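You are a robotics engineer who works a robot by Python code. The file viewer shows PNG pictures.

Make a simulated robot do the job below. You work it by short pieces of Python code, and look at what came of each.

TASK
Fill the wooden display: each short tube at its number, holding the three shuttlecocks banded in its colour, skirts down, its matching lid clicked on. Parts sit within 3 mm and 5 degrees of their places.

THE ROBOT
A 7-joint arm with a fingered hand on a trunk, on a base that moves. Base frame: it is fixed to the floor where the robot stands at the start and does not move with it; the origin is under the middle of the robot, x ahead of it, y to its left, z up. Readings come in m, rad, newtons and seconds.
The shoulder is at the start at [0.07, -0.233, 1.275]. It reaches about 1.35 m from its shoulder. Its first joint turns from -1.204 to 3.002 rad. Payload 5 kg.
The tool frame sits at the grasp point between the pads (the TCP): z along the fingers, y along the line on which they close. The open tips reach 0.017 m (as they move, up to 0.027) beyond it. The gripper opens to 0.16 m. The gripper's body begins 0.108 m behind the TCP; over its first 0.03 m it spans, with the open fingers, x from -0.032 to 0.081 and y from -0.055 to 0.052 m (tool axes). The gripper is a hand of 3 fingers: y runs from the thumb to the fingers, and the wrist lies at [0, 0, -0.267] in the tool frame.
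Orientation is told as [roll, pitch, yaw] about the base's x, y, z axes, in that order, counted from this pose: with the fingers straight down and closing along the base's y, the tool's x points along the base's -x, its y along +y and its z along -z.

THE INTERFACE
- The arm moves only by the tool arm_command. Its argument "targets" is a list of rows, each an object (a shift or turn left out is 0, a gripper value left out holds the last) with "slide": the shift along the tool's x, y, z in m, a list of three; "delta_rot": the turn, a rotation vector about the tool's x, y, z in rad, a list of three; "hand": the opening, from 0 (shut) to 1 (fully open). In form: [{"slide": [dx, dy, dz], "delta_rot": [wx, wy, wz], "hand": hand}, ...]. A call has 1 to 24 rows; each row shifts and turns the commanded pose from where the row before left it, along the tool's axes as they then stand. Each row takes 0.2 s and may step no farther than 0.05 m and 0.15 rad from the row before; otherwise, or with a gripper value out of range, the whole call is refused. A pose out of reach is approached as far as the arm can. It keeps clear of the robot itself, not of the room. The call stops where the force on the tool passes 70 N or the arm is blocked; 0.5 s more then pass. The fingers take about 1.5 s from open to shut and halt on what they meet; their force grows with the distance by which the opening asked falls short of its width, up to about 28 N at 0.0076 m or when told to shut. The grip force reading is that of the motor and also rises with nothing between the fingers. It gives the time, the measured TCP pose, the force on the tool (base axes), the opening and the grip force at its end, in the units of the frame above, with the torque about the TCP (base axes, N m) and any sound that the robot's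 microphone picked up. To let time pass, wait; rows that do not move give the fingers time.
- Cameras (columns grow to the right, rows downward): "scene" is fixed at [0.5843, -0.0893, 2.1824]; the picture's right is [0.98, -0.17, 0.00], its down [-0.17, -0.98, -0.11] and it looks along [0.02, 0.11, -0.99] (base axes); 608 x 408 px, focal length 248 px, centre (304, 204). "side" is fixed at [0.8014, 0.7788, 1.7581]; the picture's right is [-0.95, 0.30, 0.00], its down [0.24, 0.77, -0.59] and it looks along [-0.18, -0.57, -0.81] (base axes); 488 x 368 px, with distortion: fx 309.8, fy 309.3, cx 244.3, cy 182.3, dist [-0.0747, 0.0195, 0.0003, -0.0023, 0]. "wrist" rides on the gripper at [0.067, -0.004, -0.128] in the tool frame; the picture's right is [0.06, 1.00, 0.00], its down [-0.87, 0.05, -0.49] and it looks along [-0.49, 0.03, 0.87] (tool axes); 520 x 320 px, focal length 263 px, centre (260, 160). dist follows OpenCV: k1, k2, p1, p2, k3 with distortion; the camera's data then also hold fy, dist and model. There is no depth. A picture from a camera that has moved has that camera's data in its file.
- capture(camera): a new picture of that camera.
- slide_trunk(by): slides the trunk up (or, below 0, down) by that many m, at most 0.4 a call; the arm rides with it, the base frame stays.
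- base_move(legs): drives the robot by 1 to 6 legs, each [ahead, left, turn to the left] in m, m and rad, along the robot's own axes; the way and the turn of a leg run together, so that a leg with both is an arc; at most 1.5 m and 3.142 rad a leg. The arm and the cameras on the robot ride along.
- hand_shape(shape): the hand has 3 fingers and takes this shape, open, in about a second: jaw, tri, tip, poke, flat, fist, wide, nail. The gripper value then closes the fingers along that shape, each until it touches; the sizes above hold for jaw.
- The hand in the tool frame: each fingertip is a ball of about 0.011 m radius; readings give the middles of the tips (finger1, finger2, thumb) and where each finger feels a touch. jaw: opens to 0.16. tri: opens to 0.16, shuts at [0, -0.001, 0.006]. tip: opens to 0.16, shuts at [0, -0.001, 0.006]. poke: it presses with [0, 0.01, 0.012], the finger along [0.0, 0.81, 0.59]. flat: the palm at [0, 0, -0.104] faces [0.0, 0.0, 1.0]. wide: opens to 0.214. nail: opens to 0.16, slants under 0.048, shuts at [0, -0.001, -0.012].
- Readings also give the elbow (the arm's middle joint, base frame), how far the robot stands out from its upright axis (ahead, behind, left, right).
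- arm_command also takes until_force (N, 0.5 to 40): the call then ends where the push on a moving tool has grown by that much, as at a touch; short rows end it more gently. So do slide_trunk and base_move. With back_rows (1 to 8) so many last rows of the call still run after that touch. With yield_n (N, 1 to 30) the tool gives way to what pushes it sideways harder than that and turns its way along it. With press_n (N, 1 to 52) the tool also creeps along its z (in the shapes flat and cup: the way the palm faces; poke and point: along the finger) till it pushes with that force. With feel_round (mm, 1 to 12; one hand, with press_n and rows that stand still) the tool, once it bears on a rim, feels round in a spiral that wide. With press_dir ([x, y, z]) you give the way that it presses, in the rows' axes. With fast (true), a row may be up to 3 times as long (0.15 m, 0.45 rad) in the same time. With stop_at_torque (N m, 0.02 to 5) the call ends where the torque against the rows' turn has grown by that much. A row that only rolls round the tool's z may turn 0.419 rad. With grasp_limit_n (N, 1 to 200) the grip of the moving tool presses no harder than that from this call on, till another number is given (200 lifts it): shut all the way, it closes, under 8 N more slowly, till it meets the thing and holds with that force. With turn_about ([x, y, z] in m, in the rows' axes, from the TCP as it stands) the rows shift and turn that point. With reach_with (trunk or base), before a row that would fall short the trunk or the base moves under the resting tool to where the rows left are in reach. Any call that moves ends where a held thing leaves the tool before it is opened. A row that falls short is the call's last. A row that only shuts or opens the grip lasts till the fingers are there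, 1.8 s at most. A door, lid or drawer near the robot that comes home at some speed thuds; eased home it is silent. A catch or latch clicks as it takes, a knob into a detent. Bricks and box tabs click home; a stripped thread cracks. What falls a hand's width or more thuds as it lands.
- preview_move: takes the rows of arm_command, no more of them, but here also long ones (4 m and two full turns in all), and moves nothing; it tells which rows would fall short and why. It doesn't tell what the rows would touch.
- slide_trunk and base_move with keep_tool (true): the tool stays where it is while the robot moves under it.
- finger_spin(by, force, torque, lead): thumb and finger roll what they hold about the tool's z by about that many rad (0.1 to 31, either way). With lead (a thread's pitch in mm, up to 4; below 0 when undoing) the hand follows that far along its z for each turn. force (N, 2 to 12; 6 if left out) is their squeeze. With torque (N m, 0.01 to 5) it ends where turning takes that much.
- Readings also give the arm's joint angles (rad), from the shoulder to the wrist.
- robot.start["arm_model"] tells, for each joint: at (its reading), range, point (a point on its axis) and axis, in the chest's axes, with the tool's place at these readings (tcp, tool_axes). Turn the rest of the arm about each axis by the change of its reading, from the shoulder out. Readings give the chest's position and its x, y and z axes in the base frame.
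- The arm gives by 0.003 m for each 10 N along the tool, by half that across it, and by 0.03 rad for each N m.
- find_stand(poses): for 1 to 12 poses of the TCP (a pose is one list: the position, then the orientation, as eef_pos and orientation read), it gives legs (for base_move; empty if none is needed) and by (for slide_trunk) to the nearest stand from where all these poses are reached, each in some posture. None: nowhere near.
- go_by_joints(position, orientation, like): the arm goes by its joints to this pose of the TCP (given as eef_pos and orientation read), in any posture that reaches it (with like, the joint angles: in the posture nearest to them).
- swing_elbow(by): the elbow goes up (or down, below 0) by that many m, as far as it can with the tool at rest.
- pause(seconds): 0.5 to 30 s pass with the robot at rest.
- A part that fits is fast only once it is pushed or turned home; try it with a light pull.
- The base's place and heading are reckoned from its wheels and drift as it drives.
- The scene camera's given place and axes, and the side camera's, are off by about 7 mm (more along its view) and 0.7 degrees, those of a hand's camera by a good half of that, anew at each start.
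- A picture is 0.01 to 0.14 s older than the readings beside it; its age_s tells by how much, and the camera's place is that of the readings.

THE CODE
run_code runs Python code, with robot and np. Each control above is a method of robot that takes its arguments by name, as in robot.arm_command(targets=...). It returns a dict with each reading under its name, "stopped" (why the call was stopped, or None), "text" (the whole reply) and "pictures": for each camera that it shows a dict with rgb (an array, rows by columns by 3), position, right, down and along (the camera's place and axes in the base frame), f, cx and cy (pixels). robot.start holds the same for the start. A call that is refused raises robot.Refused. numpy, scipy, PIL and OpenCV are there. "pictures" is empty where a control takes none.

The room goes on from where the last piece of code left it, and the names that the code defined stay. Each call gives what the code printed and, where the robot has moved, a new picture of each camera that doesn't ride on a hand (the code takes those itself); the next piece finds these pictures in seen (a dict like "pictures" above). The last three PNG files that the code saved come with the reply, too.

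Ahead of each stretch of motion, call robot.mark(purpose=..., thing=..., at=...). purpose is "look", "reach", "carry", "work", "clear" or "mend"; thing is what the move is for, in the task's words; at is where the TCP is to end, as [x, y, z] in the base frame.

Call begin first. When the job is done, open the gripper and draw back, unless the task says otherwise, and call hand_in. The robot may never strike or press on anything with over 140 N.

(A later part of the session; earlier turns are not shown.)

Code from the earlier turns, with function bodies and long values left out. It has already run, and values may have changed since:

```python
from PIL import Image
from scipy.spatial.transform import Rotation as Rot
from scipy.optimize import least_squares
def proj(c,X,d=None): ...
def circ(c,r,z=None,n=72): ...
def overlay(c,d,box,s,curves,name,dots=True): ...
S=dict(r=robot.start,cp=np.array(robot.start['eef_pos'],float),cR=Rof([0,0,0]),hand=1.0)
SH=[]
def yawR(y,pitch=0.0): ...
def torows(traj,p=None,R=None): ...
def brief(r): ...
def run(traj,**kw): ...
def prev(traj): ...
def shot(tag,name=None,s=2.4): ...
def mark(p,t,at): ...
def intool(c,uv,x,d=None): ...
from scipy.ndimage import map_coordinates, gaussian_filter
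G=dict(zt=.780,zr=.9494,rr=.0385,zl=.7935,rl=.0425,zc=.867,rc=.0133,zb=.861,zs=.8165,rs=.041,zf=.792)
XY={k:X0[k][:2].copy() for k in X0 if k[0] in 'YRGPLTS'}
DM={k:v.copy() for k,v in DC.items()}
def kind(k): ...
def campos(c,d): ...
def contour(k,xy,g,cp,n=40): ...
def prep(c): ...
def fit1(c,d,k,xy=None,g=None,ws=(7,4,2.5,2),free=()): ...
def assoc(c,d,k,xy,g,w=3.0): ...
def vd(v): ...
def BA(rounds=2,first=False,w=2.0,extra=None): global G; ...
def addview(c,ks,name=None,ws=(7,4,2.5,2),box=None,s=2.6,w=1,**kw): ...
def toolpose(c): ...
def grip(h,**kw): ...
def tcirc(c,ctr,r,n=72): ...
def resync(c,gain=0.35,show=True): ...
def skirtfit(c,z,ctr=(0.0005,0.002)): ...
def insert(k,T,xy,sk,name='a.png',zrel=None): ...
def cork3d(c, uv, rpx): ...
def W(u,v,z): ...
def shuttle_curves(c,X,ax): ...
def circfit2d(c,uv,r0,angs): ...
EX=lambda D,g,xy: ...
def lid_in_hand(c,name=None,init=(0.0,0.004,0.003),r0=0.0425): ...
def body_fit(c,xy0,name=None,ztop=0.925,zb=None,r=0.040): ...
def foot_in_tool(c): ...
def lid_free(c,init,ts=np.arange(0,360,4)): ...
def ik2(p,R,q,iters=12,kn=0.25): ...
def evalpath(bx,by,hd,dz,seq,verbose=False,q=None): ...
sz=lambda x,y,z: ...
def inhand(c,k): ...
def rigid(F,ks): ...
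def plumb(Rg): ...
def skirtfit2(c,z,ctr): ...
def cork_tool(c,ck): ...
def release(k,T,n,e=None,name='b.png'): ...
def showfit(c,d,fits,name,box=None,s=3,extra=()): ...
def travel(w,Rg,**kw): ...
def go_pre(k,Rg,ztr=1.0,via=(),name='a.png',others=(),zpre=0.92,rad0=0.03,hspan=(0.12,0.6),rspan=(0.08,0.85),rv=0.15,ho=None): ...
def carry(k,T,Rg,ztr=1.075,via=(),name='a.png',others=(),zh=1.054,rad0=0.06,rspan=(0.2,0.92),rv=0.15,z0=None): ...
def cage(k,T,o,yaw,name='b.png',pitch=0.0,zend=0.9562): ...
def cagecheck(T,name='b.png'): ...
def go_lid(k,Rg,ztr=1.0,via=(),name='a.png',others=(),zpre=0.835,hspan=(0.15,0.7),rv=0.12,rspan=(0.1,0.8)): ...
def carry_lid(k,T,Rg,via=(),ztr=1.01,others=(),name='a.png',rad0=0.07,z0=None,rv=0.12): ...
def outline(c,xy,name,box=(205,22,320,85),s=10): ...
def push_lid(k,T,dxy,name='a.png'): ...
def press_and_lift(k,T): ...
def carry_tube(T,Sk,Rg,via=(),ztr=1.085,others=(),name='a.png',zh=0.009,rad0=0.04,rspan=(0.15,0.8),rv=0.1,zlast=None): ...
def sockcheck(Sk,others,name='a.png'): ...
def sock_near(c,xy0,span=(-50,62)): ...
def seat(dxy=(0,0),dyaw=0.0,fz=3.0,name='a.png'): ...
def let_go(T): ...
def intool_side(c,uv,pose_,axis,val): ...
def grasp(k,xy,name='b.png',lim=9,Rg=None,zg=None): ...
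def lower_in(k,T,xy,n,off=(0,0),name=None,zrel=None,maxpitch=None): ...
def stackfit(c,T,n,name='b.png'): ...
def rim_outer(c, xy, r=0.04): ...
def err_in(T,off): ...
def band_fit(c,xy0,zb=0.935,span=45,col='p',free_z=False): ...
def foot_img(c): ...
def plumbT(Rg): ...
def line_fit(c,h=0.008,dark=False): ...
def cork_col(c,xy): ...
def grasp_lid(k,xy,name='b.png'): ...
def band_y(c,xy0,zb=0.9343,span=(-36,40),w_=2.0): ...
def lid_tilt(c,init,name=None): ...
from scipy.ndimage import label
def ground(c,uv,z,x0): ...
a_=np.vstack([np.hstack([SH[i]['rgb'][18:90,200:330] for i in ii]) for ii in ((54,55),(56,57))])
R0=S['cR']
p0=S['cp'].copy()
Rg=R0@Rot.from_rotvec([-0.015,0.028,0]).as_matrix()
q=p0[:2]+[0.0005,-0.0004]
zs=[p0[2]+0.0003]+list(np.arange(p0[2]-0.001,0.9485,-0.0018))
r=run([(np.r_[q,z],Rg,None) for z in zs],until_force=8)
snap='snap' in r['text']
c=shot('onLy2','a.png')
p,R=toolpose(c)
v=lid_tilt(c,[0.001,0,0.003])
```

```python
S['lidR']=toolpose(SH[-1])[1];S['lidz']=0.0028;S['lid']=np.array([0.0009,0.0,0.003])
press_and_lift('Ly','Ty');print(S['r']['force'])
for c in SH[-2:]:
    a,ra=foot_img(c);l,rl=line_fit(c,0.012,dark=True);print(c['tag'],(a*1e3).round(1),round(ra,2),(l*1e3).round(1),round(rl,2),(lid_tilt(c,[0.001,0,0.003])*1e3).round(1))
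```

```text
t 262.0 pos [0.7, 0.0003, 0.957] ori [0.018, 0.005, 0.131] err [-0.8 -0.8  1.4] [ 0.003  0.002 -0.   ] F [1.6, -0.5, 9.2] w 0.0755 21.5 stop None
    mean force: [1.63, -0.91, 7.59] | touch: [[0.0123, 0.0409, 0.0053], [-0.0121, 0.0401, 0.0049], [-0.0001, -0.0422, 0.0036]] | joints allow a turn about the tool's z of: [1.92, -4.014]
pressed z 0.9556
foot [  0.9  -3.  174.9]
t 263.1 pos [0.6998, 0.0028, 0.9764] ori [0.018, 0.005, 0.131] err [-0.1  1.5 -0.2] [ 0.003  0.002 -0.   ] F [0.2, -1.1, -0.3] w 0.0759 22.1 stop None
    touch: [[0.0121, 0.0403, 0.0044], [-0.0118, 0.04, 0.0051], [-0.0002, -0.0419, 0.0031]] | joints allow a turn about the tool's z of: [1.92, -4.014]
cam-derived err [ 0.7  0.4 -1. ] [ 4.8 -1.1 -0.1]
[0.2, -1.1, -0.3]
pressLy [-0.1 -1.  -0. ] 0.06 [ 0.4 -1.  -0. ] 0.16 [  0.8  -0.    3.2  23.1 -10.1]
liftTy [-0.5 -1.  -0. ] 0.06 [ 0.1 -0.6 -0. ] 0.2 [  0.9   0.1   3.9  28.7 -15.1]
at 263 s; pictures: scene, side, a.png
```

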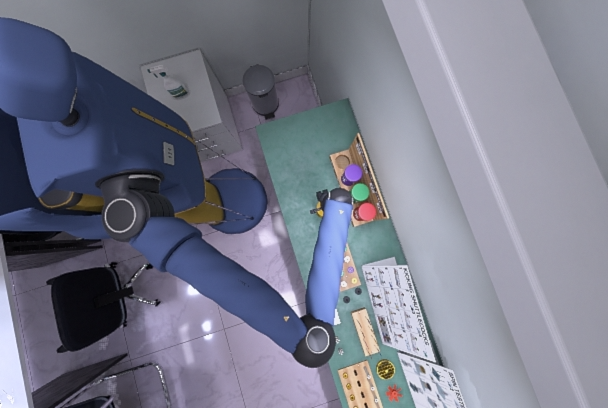

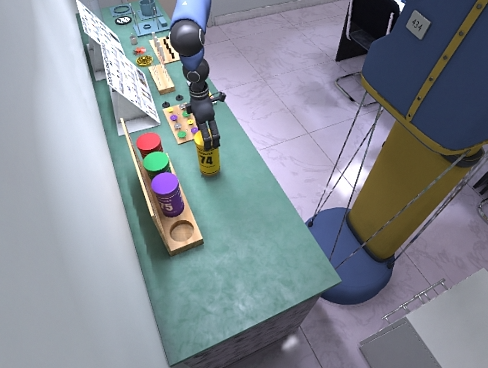

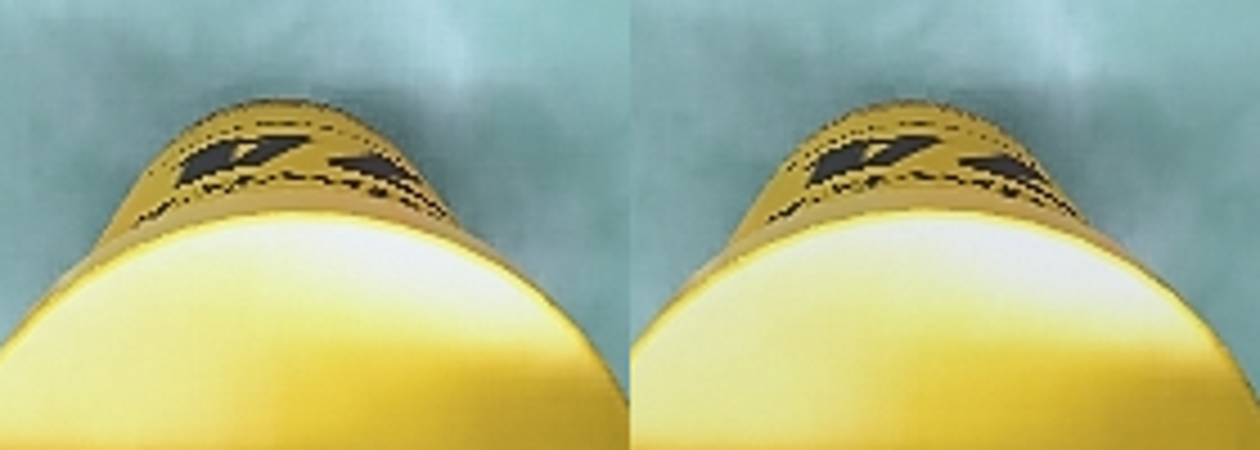

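```python
S['foot']=S['foot']+np.array([-0.0004,-0.0009,0])
l0=line_fit(SH[-1],0.012,dark=True)[0]
Rg=plumbT(yawR(0.569,0));print(Rot.from_matrix(Rg@yawR(0).T).as_euler('xyz'))
F=carry_tube('Ty','S1',Rg,via=[W(0.775,0.148,1.025)],ztr=1.025,others=[],zlast=1.025,rspan=(0.1,0.75),rv=0.08,zh=0.008)
c=SH[-1];p,R=toolpose(c);s=sock_near(c,XY['S1']);l1,rl=line_fit(c,0.012,dark=True)
print('sock-XY',((s-XY['S1'])*1e3).round(1),'foot-socket',(((p+R@S['foot'])[:2]-s)*1e3).round(1),'line shift',((l1-l0)*1e3).round(1),rl)
```

```text
[0.01785391 0.00390407 0.56903485]
t 266.2 pos [0.8577, 0.2551, 1.0012] ori [0.022, 0.005, 0.567] err [-0.1  1.9  0.6] [ 0.003  0.003 -0.002] F [-0.7, 0.3, -0.9] w 0.0759 22.0 stop None
    touch: [[0.012, 0.0413, 0.0048], [-0.011, 0.04, 0.0048], [0.0006, -0.0424, 0.0038]] | joints allow a turn about the tool's z of: [2.443, -3.84]
cam-derived err [-0.7  2.  -0.6] [ 4.3 -0.2 -2.2]
{}
foot-socket [-0.7  2.7  7.4] lid-socket [-0.9  2.8] [0.6812, -0.0975, 1.5382]
sock-XY [-0.8  0.6] foot-socket [0.1 2.2] line shift [ 0.9 -0.2 -0. ] 0.2801220761151857
at 266 s; pictures: scene, side, a.png, b.png
```

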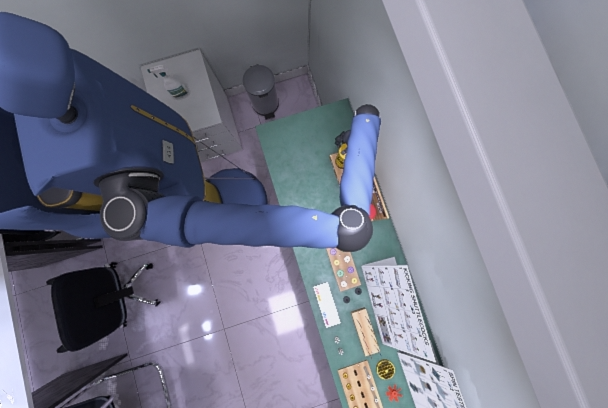

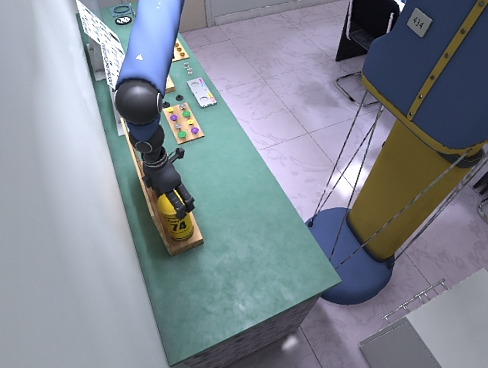

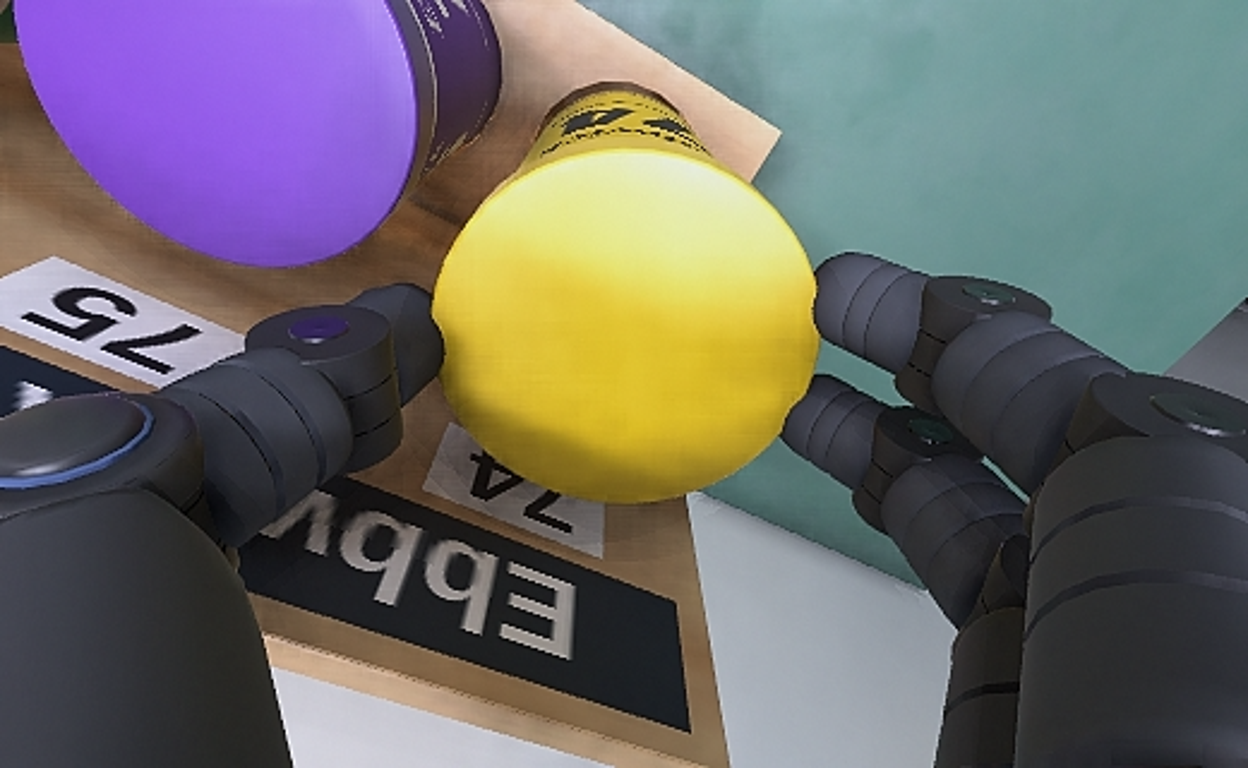

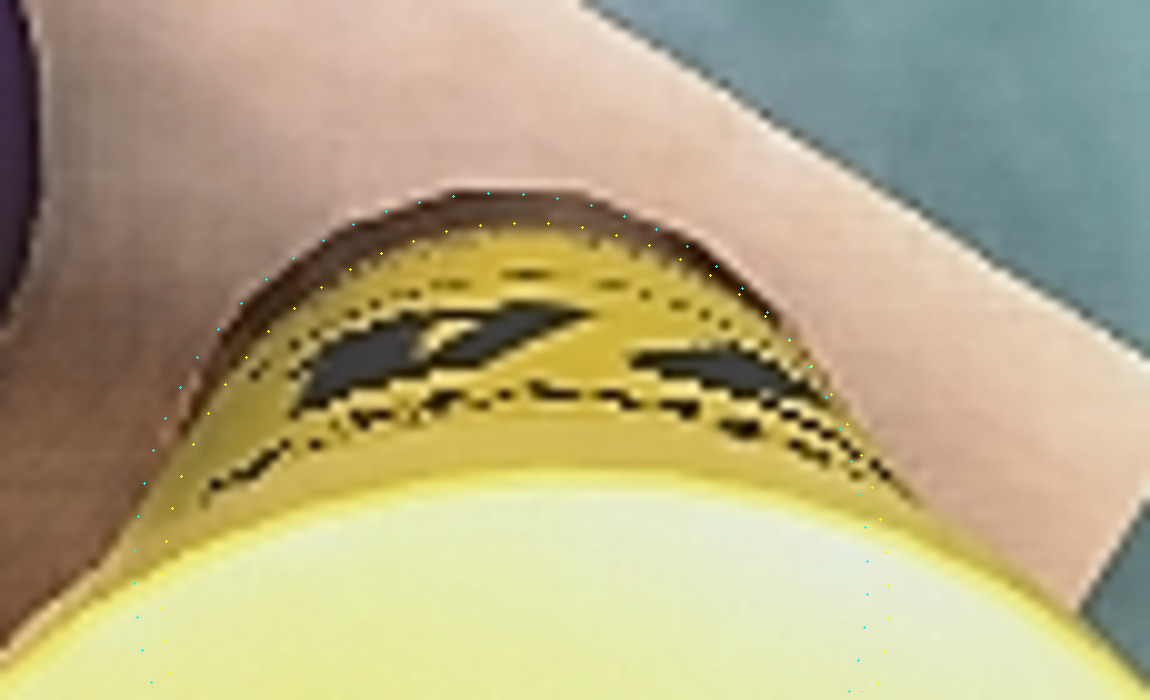

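```python
resync(SH[-1],gain=1.0,show=False);p0=S['cp'].copy();Rg=S['cR'];q=p0[:2]-np.array([0.0002,0.0019])
r=run([(np.r_[q,p0[2]-0.002],Rg,None),(np.r_[q,p0[2]-0.0035],Rg,None)])
c=shot('nearS1');p,R=toolpose(c);s=sock_near(c,s,span=(-45,45));d=(p+R@S['foot'])[:2]-s
print('foot-socket',(d*1e3).round(1),(p+R@S['foot'])[2]-G['zs'])
overlay(c,DM['wrist'],(205,15,320,85),10,[(circ(np.r_[s,G['zs']],G['rs']),'cyan'),(circ(p+R@S['foot'],0.040),'red')],'b.png')
```

```text
t 266.8 pos [0.8569, 0.2522, 0.996] ori [0.022, 0.005, 0.567] err [ 0.  -1.1 -0.5] [ 0.003  0.003 -0.002] F [-0.1, 0.2, 0.3] w 0.0759 21.7 stop None
    touch: [[0.013, 0.0415, 0.0053], [-0.012, 0.0403, 0.0056], [0.0006, -0.0417, 0.0046]] | joints allow a turn about the tool's z of: [2.443, -3.84]
foot-socket [-0.1  0.1] 0.003685193170422263
at 267 s; pictures: scene, side, b.png
```

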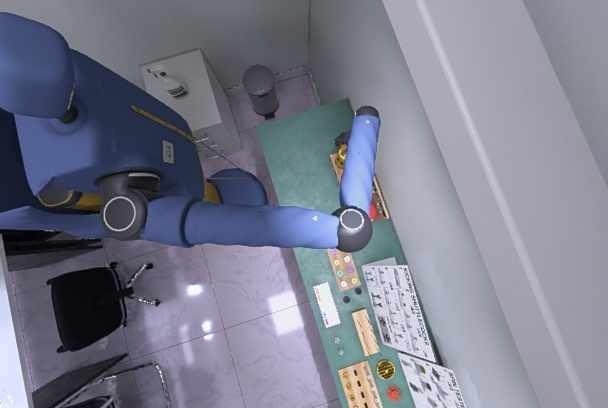

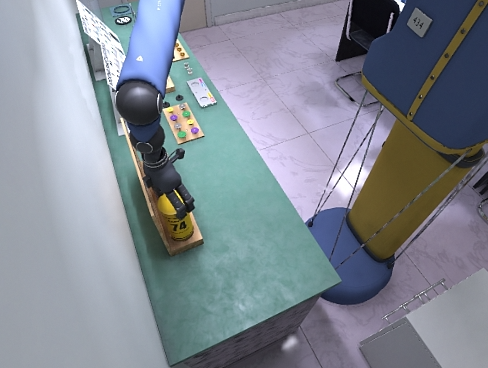

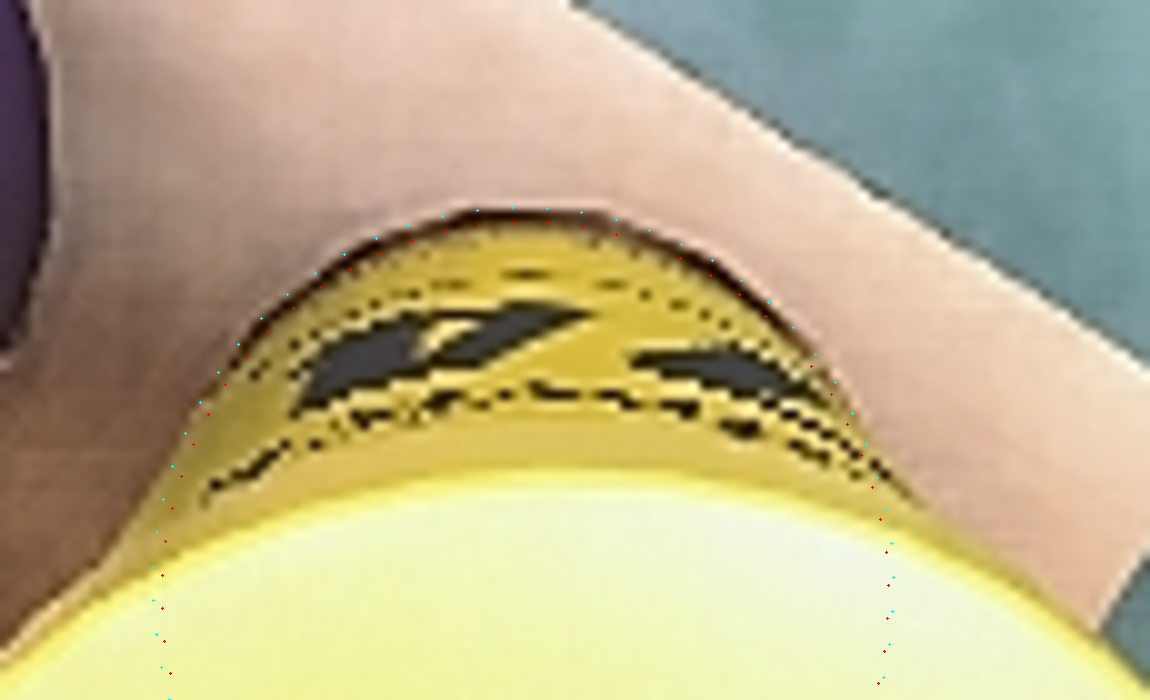

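```python
h=seat((0,0),dyaw=0.0,fz=4.0)
```

```text
t 269.1 pos [0.8569, 0.2534, 0.9664] ori [0.022, 0.005, 0.567] err [-0.6  1.3  7.5] [ 0.003  0.003 -0.002] F [0.0, 0.1, 0.2] w 0.0759 22.1 stop stopped in row 9: the force on the tool changed by as much as was asked; the commanded pose now lies on the row's line, as far along as the tool got
    touch: [[0.0122, 0.0411, 0.0052], [-0.0118, 0.0399, 0.0051], [0.0001, -0.0422, 0.004]] | joints allow a turn about the tool's z of: [2.443, -3.84] | stopped in row 9: the force on the tool changed by as much as was asked; the commanded pose now lies on the row's line, as far along as the tool got
[0.03, 0.0, -0.04]
foot z over floor 0.0002 foot [0.8548 0.2522 0.7912]
at 269 s; pictures: scene, side, a.png
```

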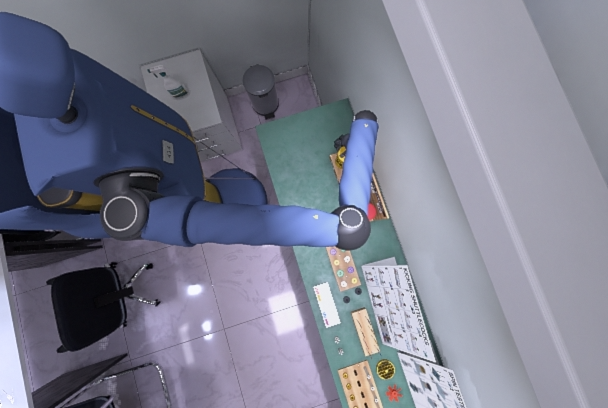

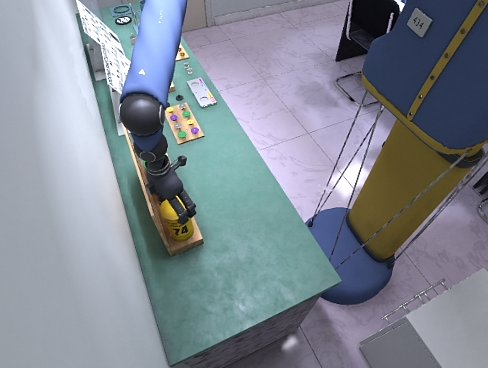

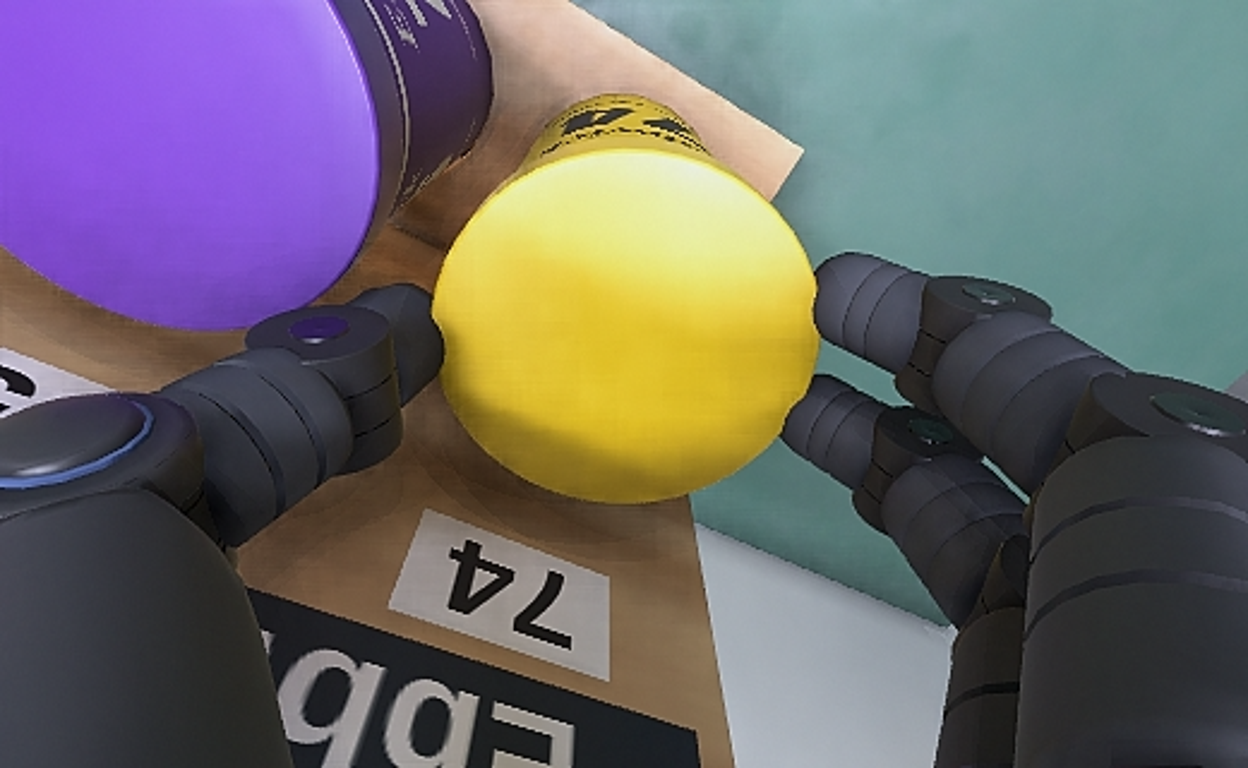

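```python
end=W(0.68,0.0,1.08)
mark('clear','yellow tube 74',end)
r=grip(0.565);print(r.get('touch'));c=shot('relTy')
if not r.get('touch'):
    r=travel([np.r_[S['cp'][:2],1.02],end],yawR(0.131,0),hand=1.0,rad=[0.025],rspan=(0.25,0.9),hspan=(0.35,0.9),v0=0.012,v1=0.012)
    c=shot('final','a.png')
    Image.fromarray(robot.capture(camera='side')['pictures']['side']['rgb'][100:270,105:245]).resize((840,1020),Image.BICUBIC).save('b.png')
```

```text
t 270.2 pos [0.8568, 0.2534, 0.9666] ori [0.022, 0.005, 0.567] err [1.1 0.9 0.4] [ 0.003  0.003 -0.002] F [-0.1, 0.5, -0.1] w 0.09 0.1 stop None
    mean force: [-0.17, -0.02, 0.25] | joints allow a turn about the tool's z of: [2.443, -3.84]
   tips [[0.0157, 0.0561, 0.0065], [-0.0144, 0.057, 0.0063], [0.0003, -0.0586, 0.0047]]
None
t 272.5 pos [0.6751, 0.0887, 1.0799] ori [0.001, 0.001, 0.129] err [ 0.9  0.1 -0.1] [ 0.001  0.001 -0.002] F [-0.6, 0.9, 0.3] w 0.1592 0.2 stop None
    joints allow a turn about the tool's z of: [1.745, -4.363]
at 272 s; pictures: scene, side, a.png, b.png
```

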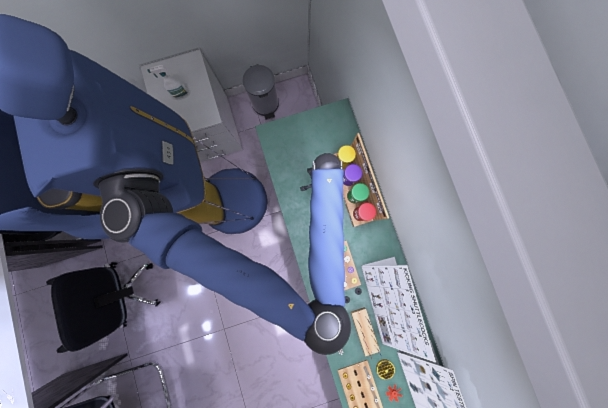

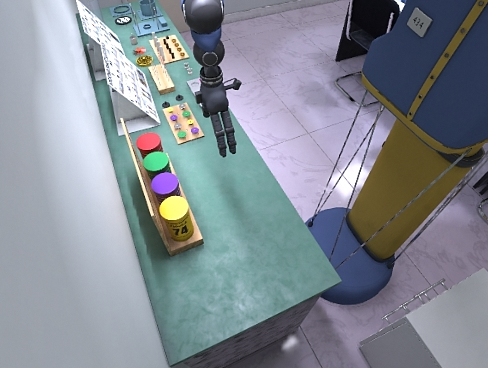

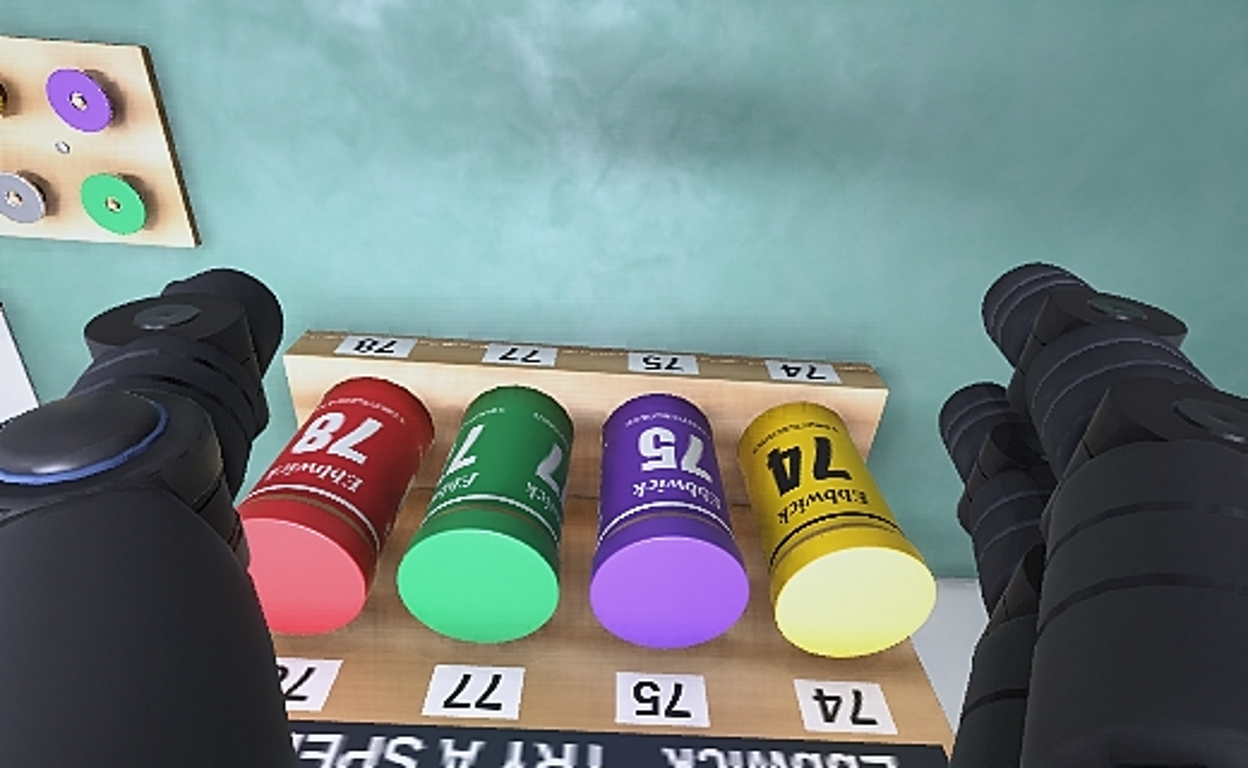

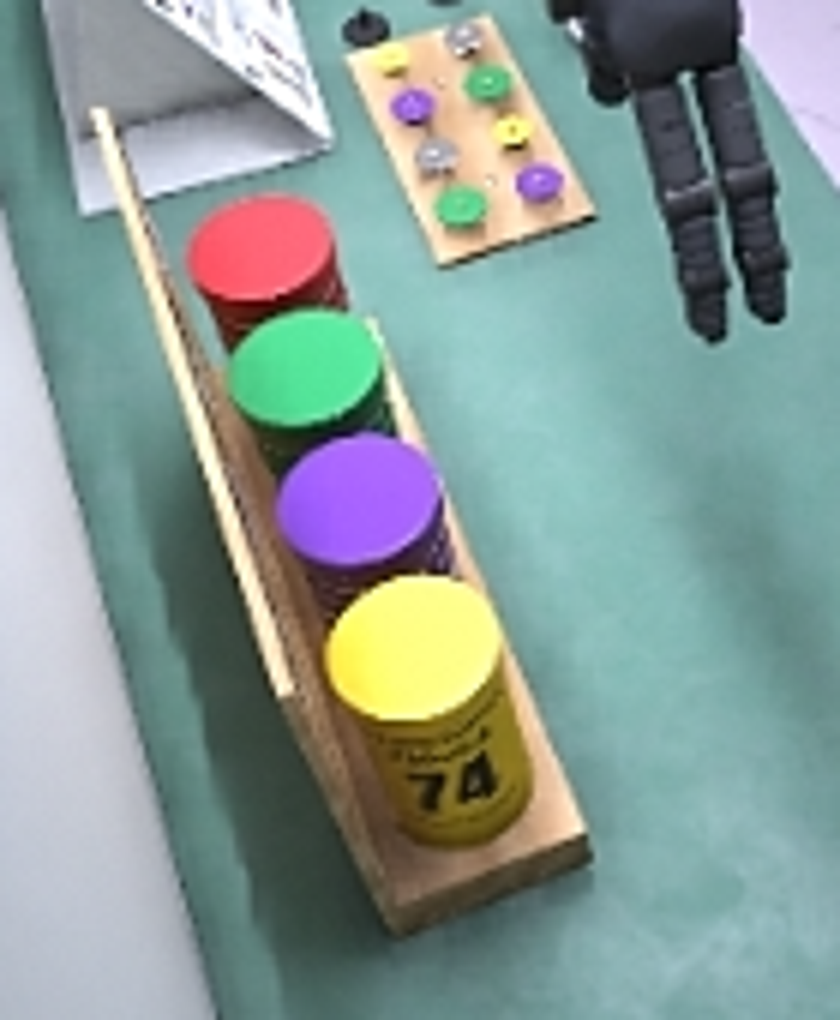

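```python
c=SH[-1];prep(c);d=DM['wrist'];im=c['rgb'].astype(float);f=np.stack([gaussian_filter(im[...,i],0.6) for i in range(3)],-1)
cv=[]
for k in ('S1','S2','S3','S4'):
    t=np.radians(np.arange(0,360,4.));N=np.c_[np.cos(t),np.sin(t),0*t];v=np.r_[XY[k],0.9635]
    model=lambda v:v+G['rl']*N
    for w_ in (2.5,1.5):
        u=proj(c,model(v),d);ce=u.mean(0);nr=(u-ce)/np.linalg.norm(u-ce,axis=1)[:,None];s=np.arange(-w_-1,w_+1.01,0.1);pts=u[:,None]+s[None,:,None]*nr[:,None]
        pr=np.stack([map_coordinates(f[...,i],[pts[...,1]-.5,pts[...,0]-.5],order=3) for i in range(3)],-1);g=np.linalg.norm(pr[:,15:-5]-pr[:,5:-15],axis=2);e=u+s[10:-10][g.argmax(1)][:,None]*nr
        ok=u[:,0]>116 if k=='S4' else np.ones(len(u),bool)
        v=least_squares(lambda x:np.r_[((proj(c,model(x*1e-3),d)-e)*nr).sum(1)[ok],(x[2]-963.5)*2],v*1e3,loss='soft_l1',f_scale=.3).x*1e-3
    print(k,'lid-socket mm',((v[:2]-XY[k])*1e3).round(1),'z',v[2].round(4));cv+=[(model(v),'blue'),(circ(np.r_[XY[k],G['zs']],G['rs']),'cyan')]
overlay(c,d,(90,130,400,290),4.2,cv,'a.png')
A=robot.start['pictures']['scene']['rgb'];B=seen['scene']['rgb']
Image.fromarray(np.hstack([A[85:408,245:470],B[85:408,245:470]])).resize((1350,969),Image.BICUBIC).save('b.png')
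```

```text
S1 lid-socket mm [0.2 0.6] z 0.9606
S2 lid-socket mm [1.5 1.3] z 0.959
S3 lid-socket mm [3.4 0.5] z 0.9593
S4 lid-socket mm [-1.1  0.2] z 0.9635
at 272 s; pictures: a.png, b.png
```

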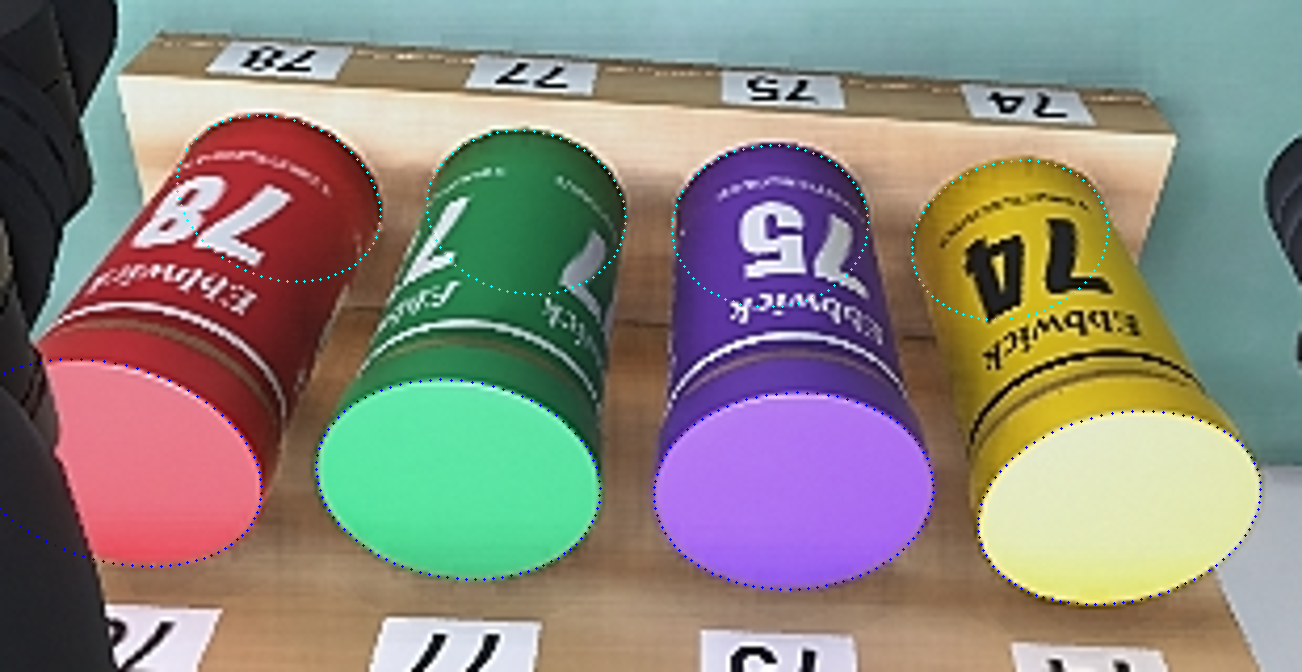

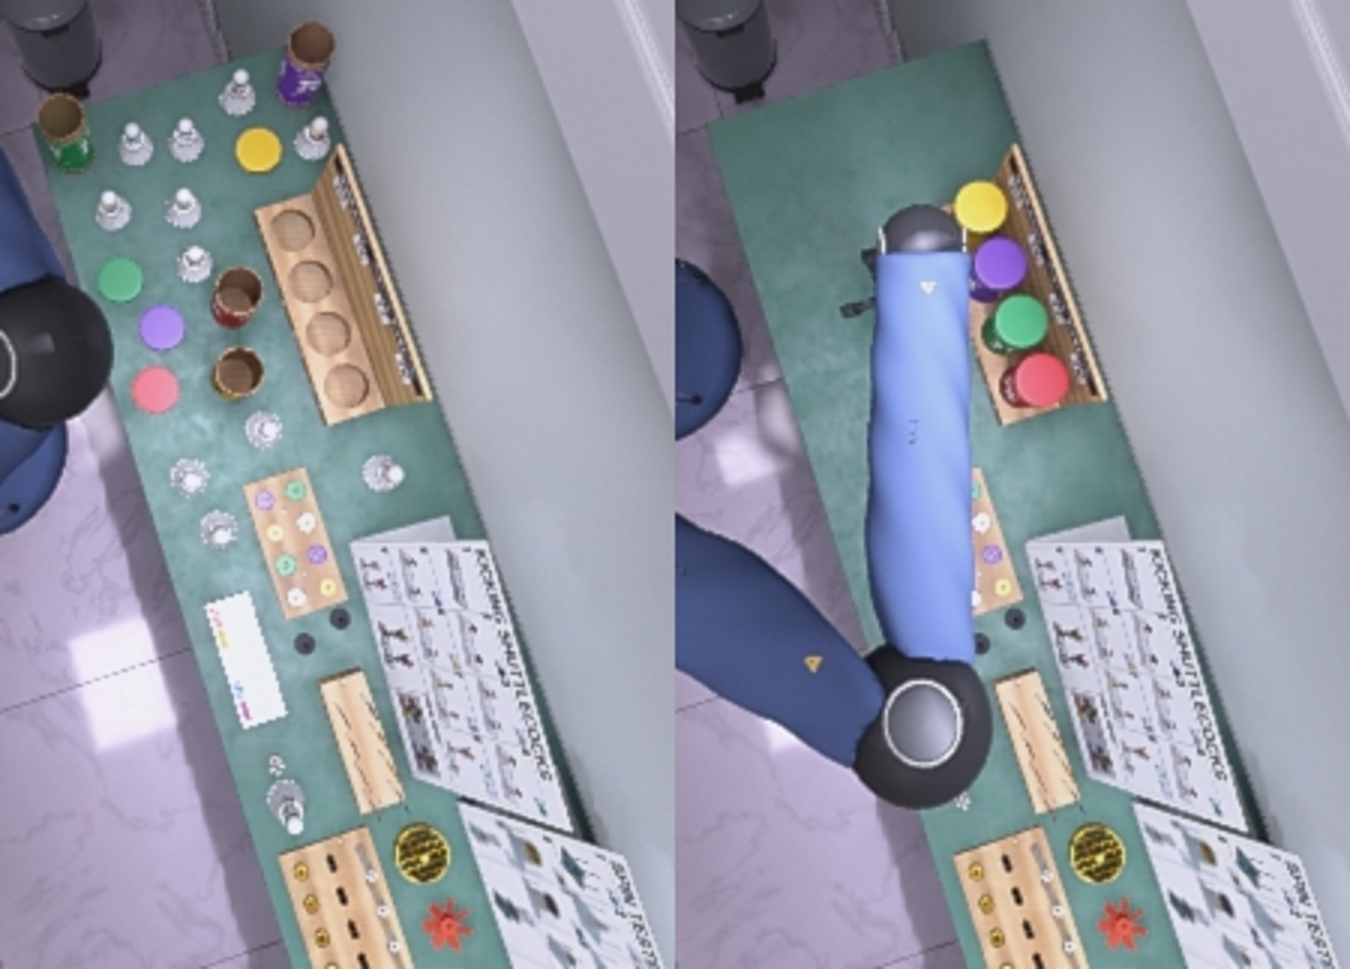

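Request:
hand_in()

```text
Handed in.
```

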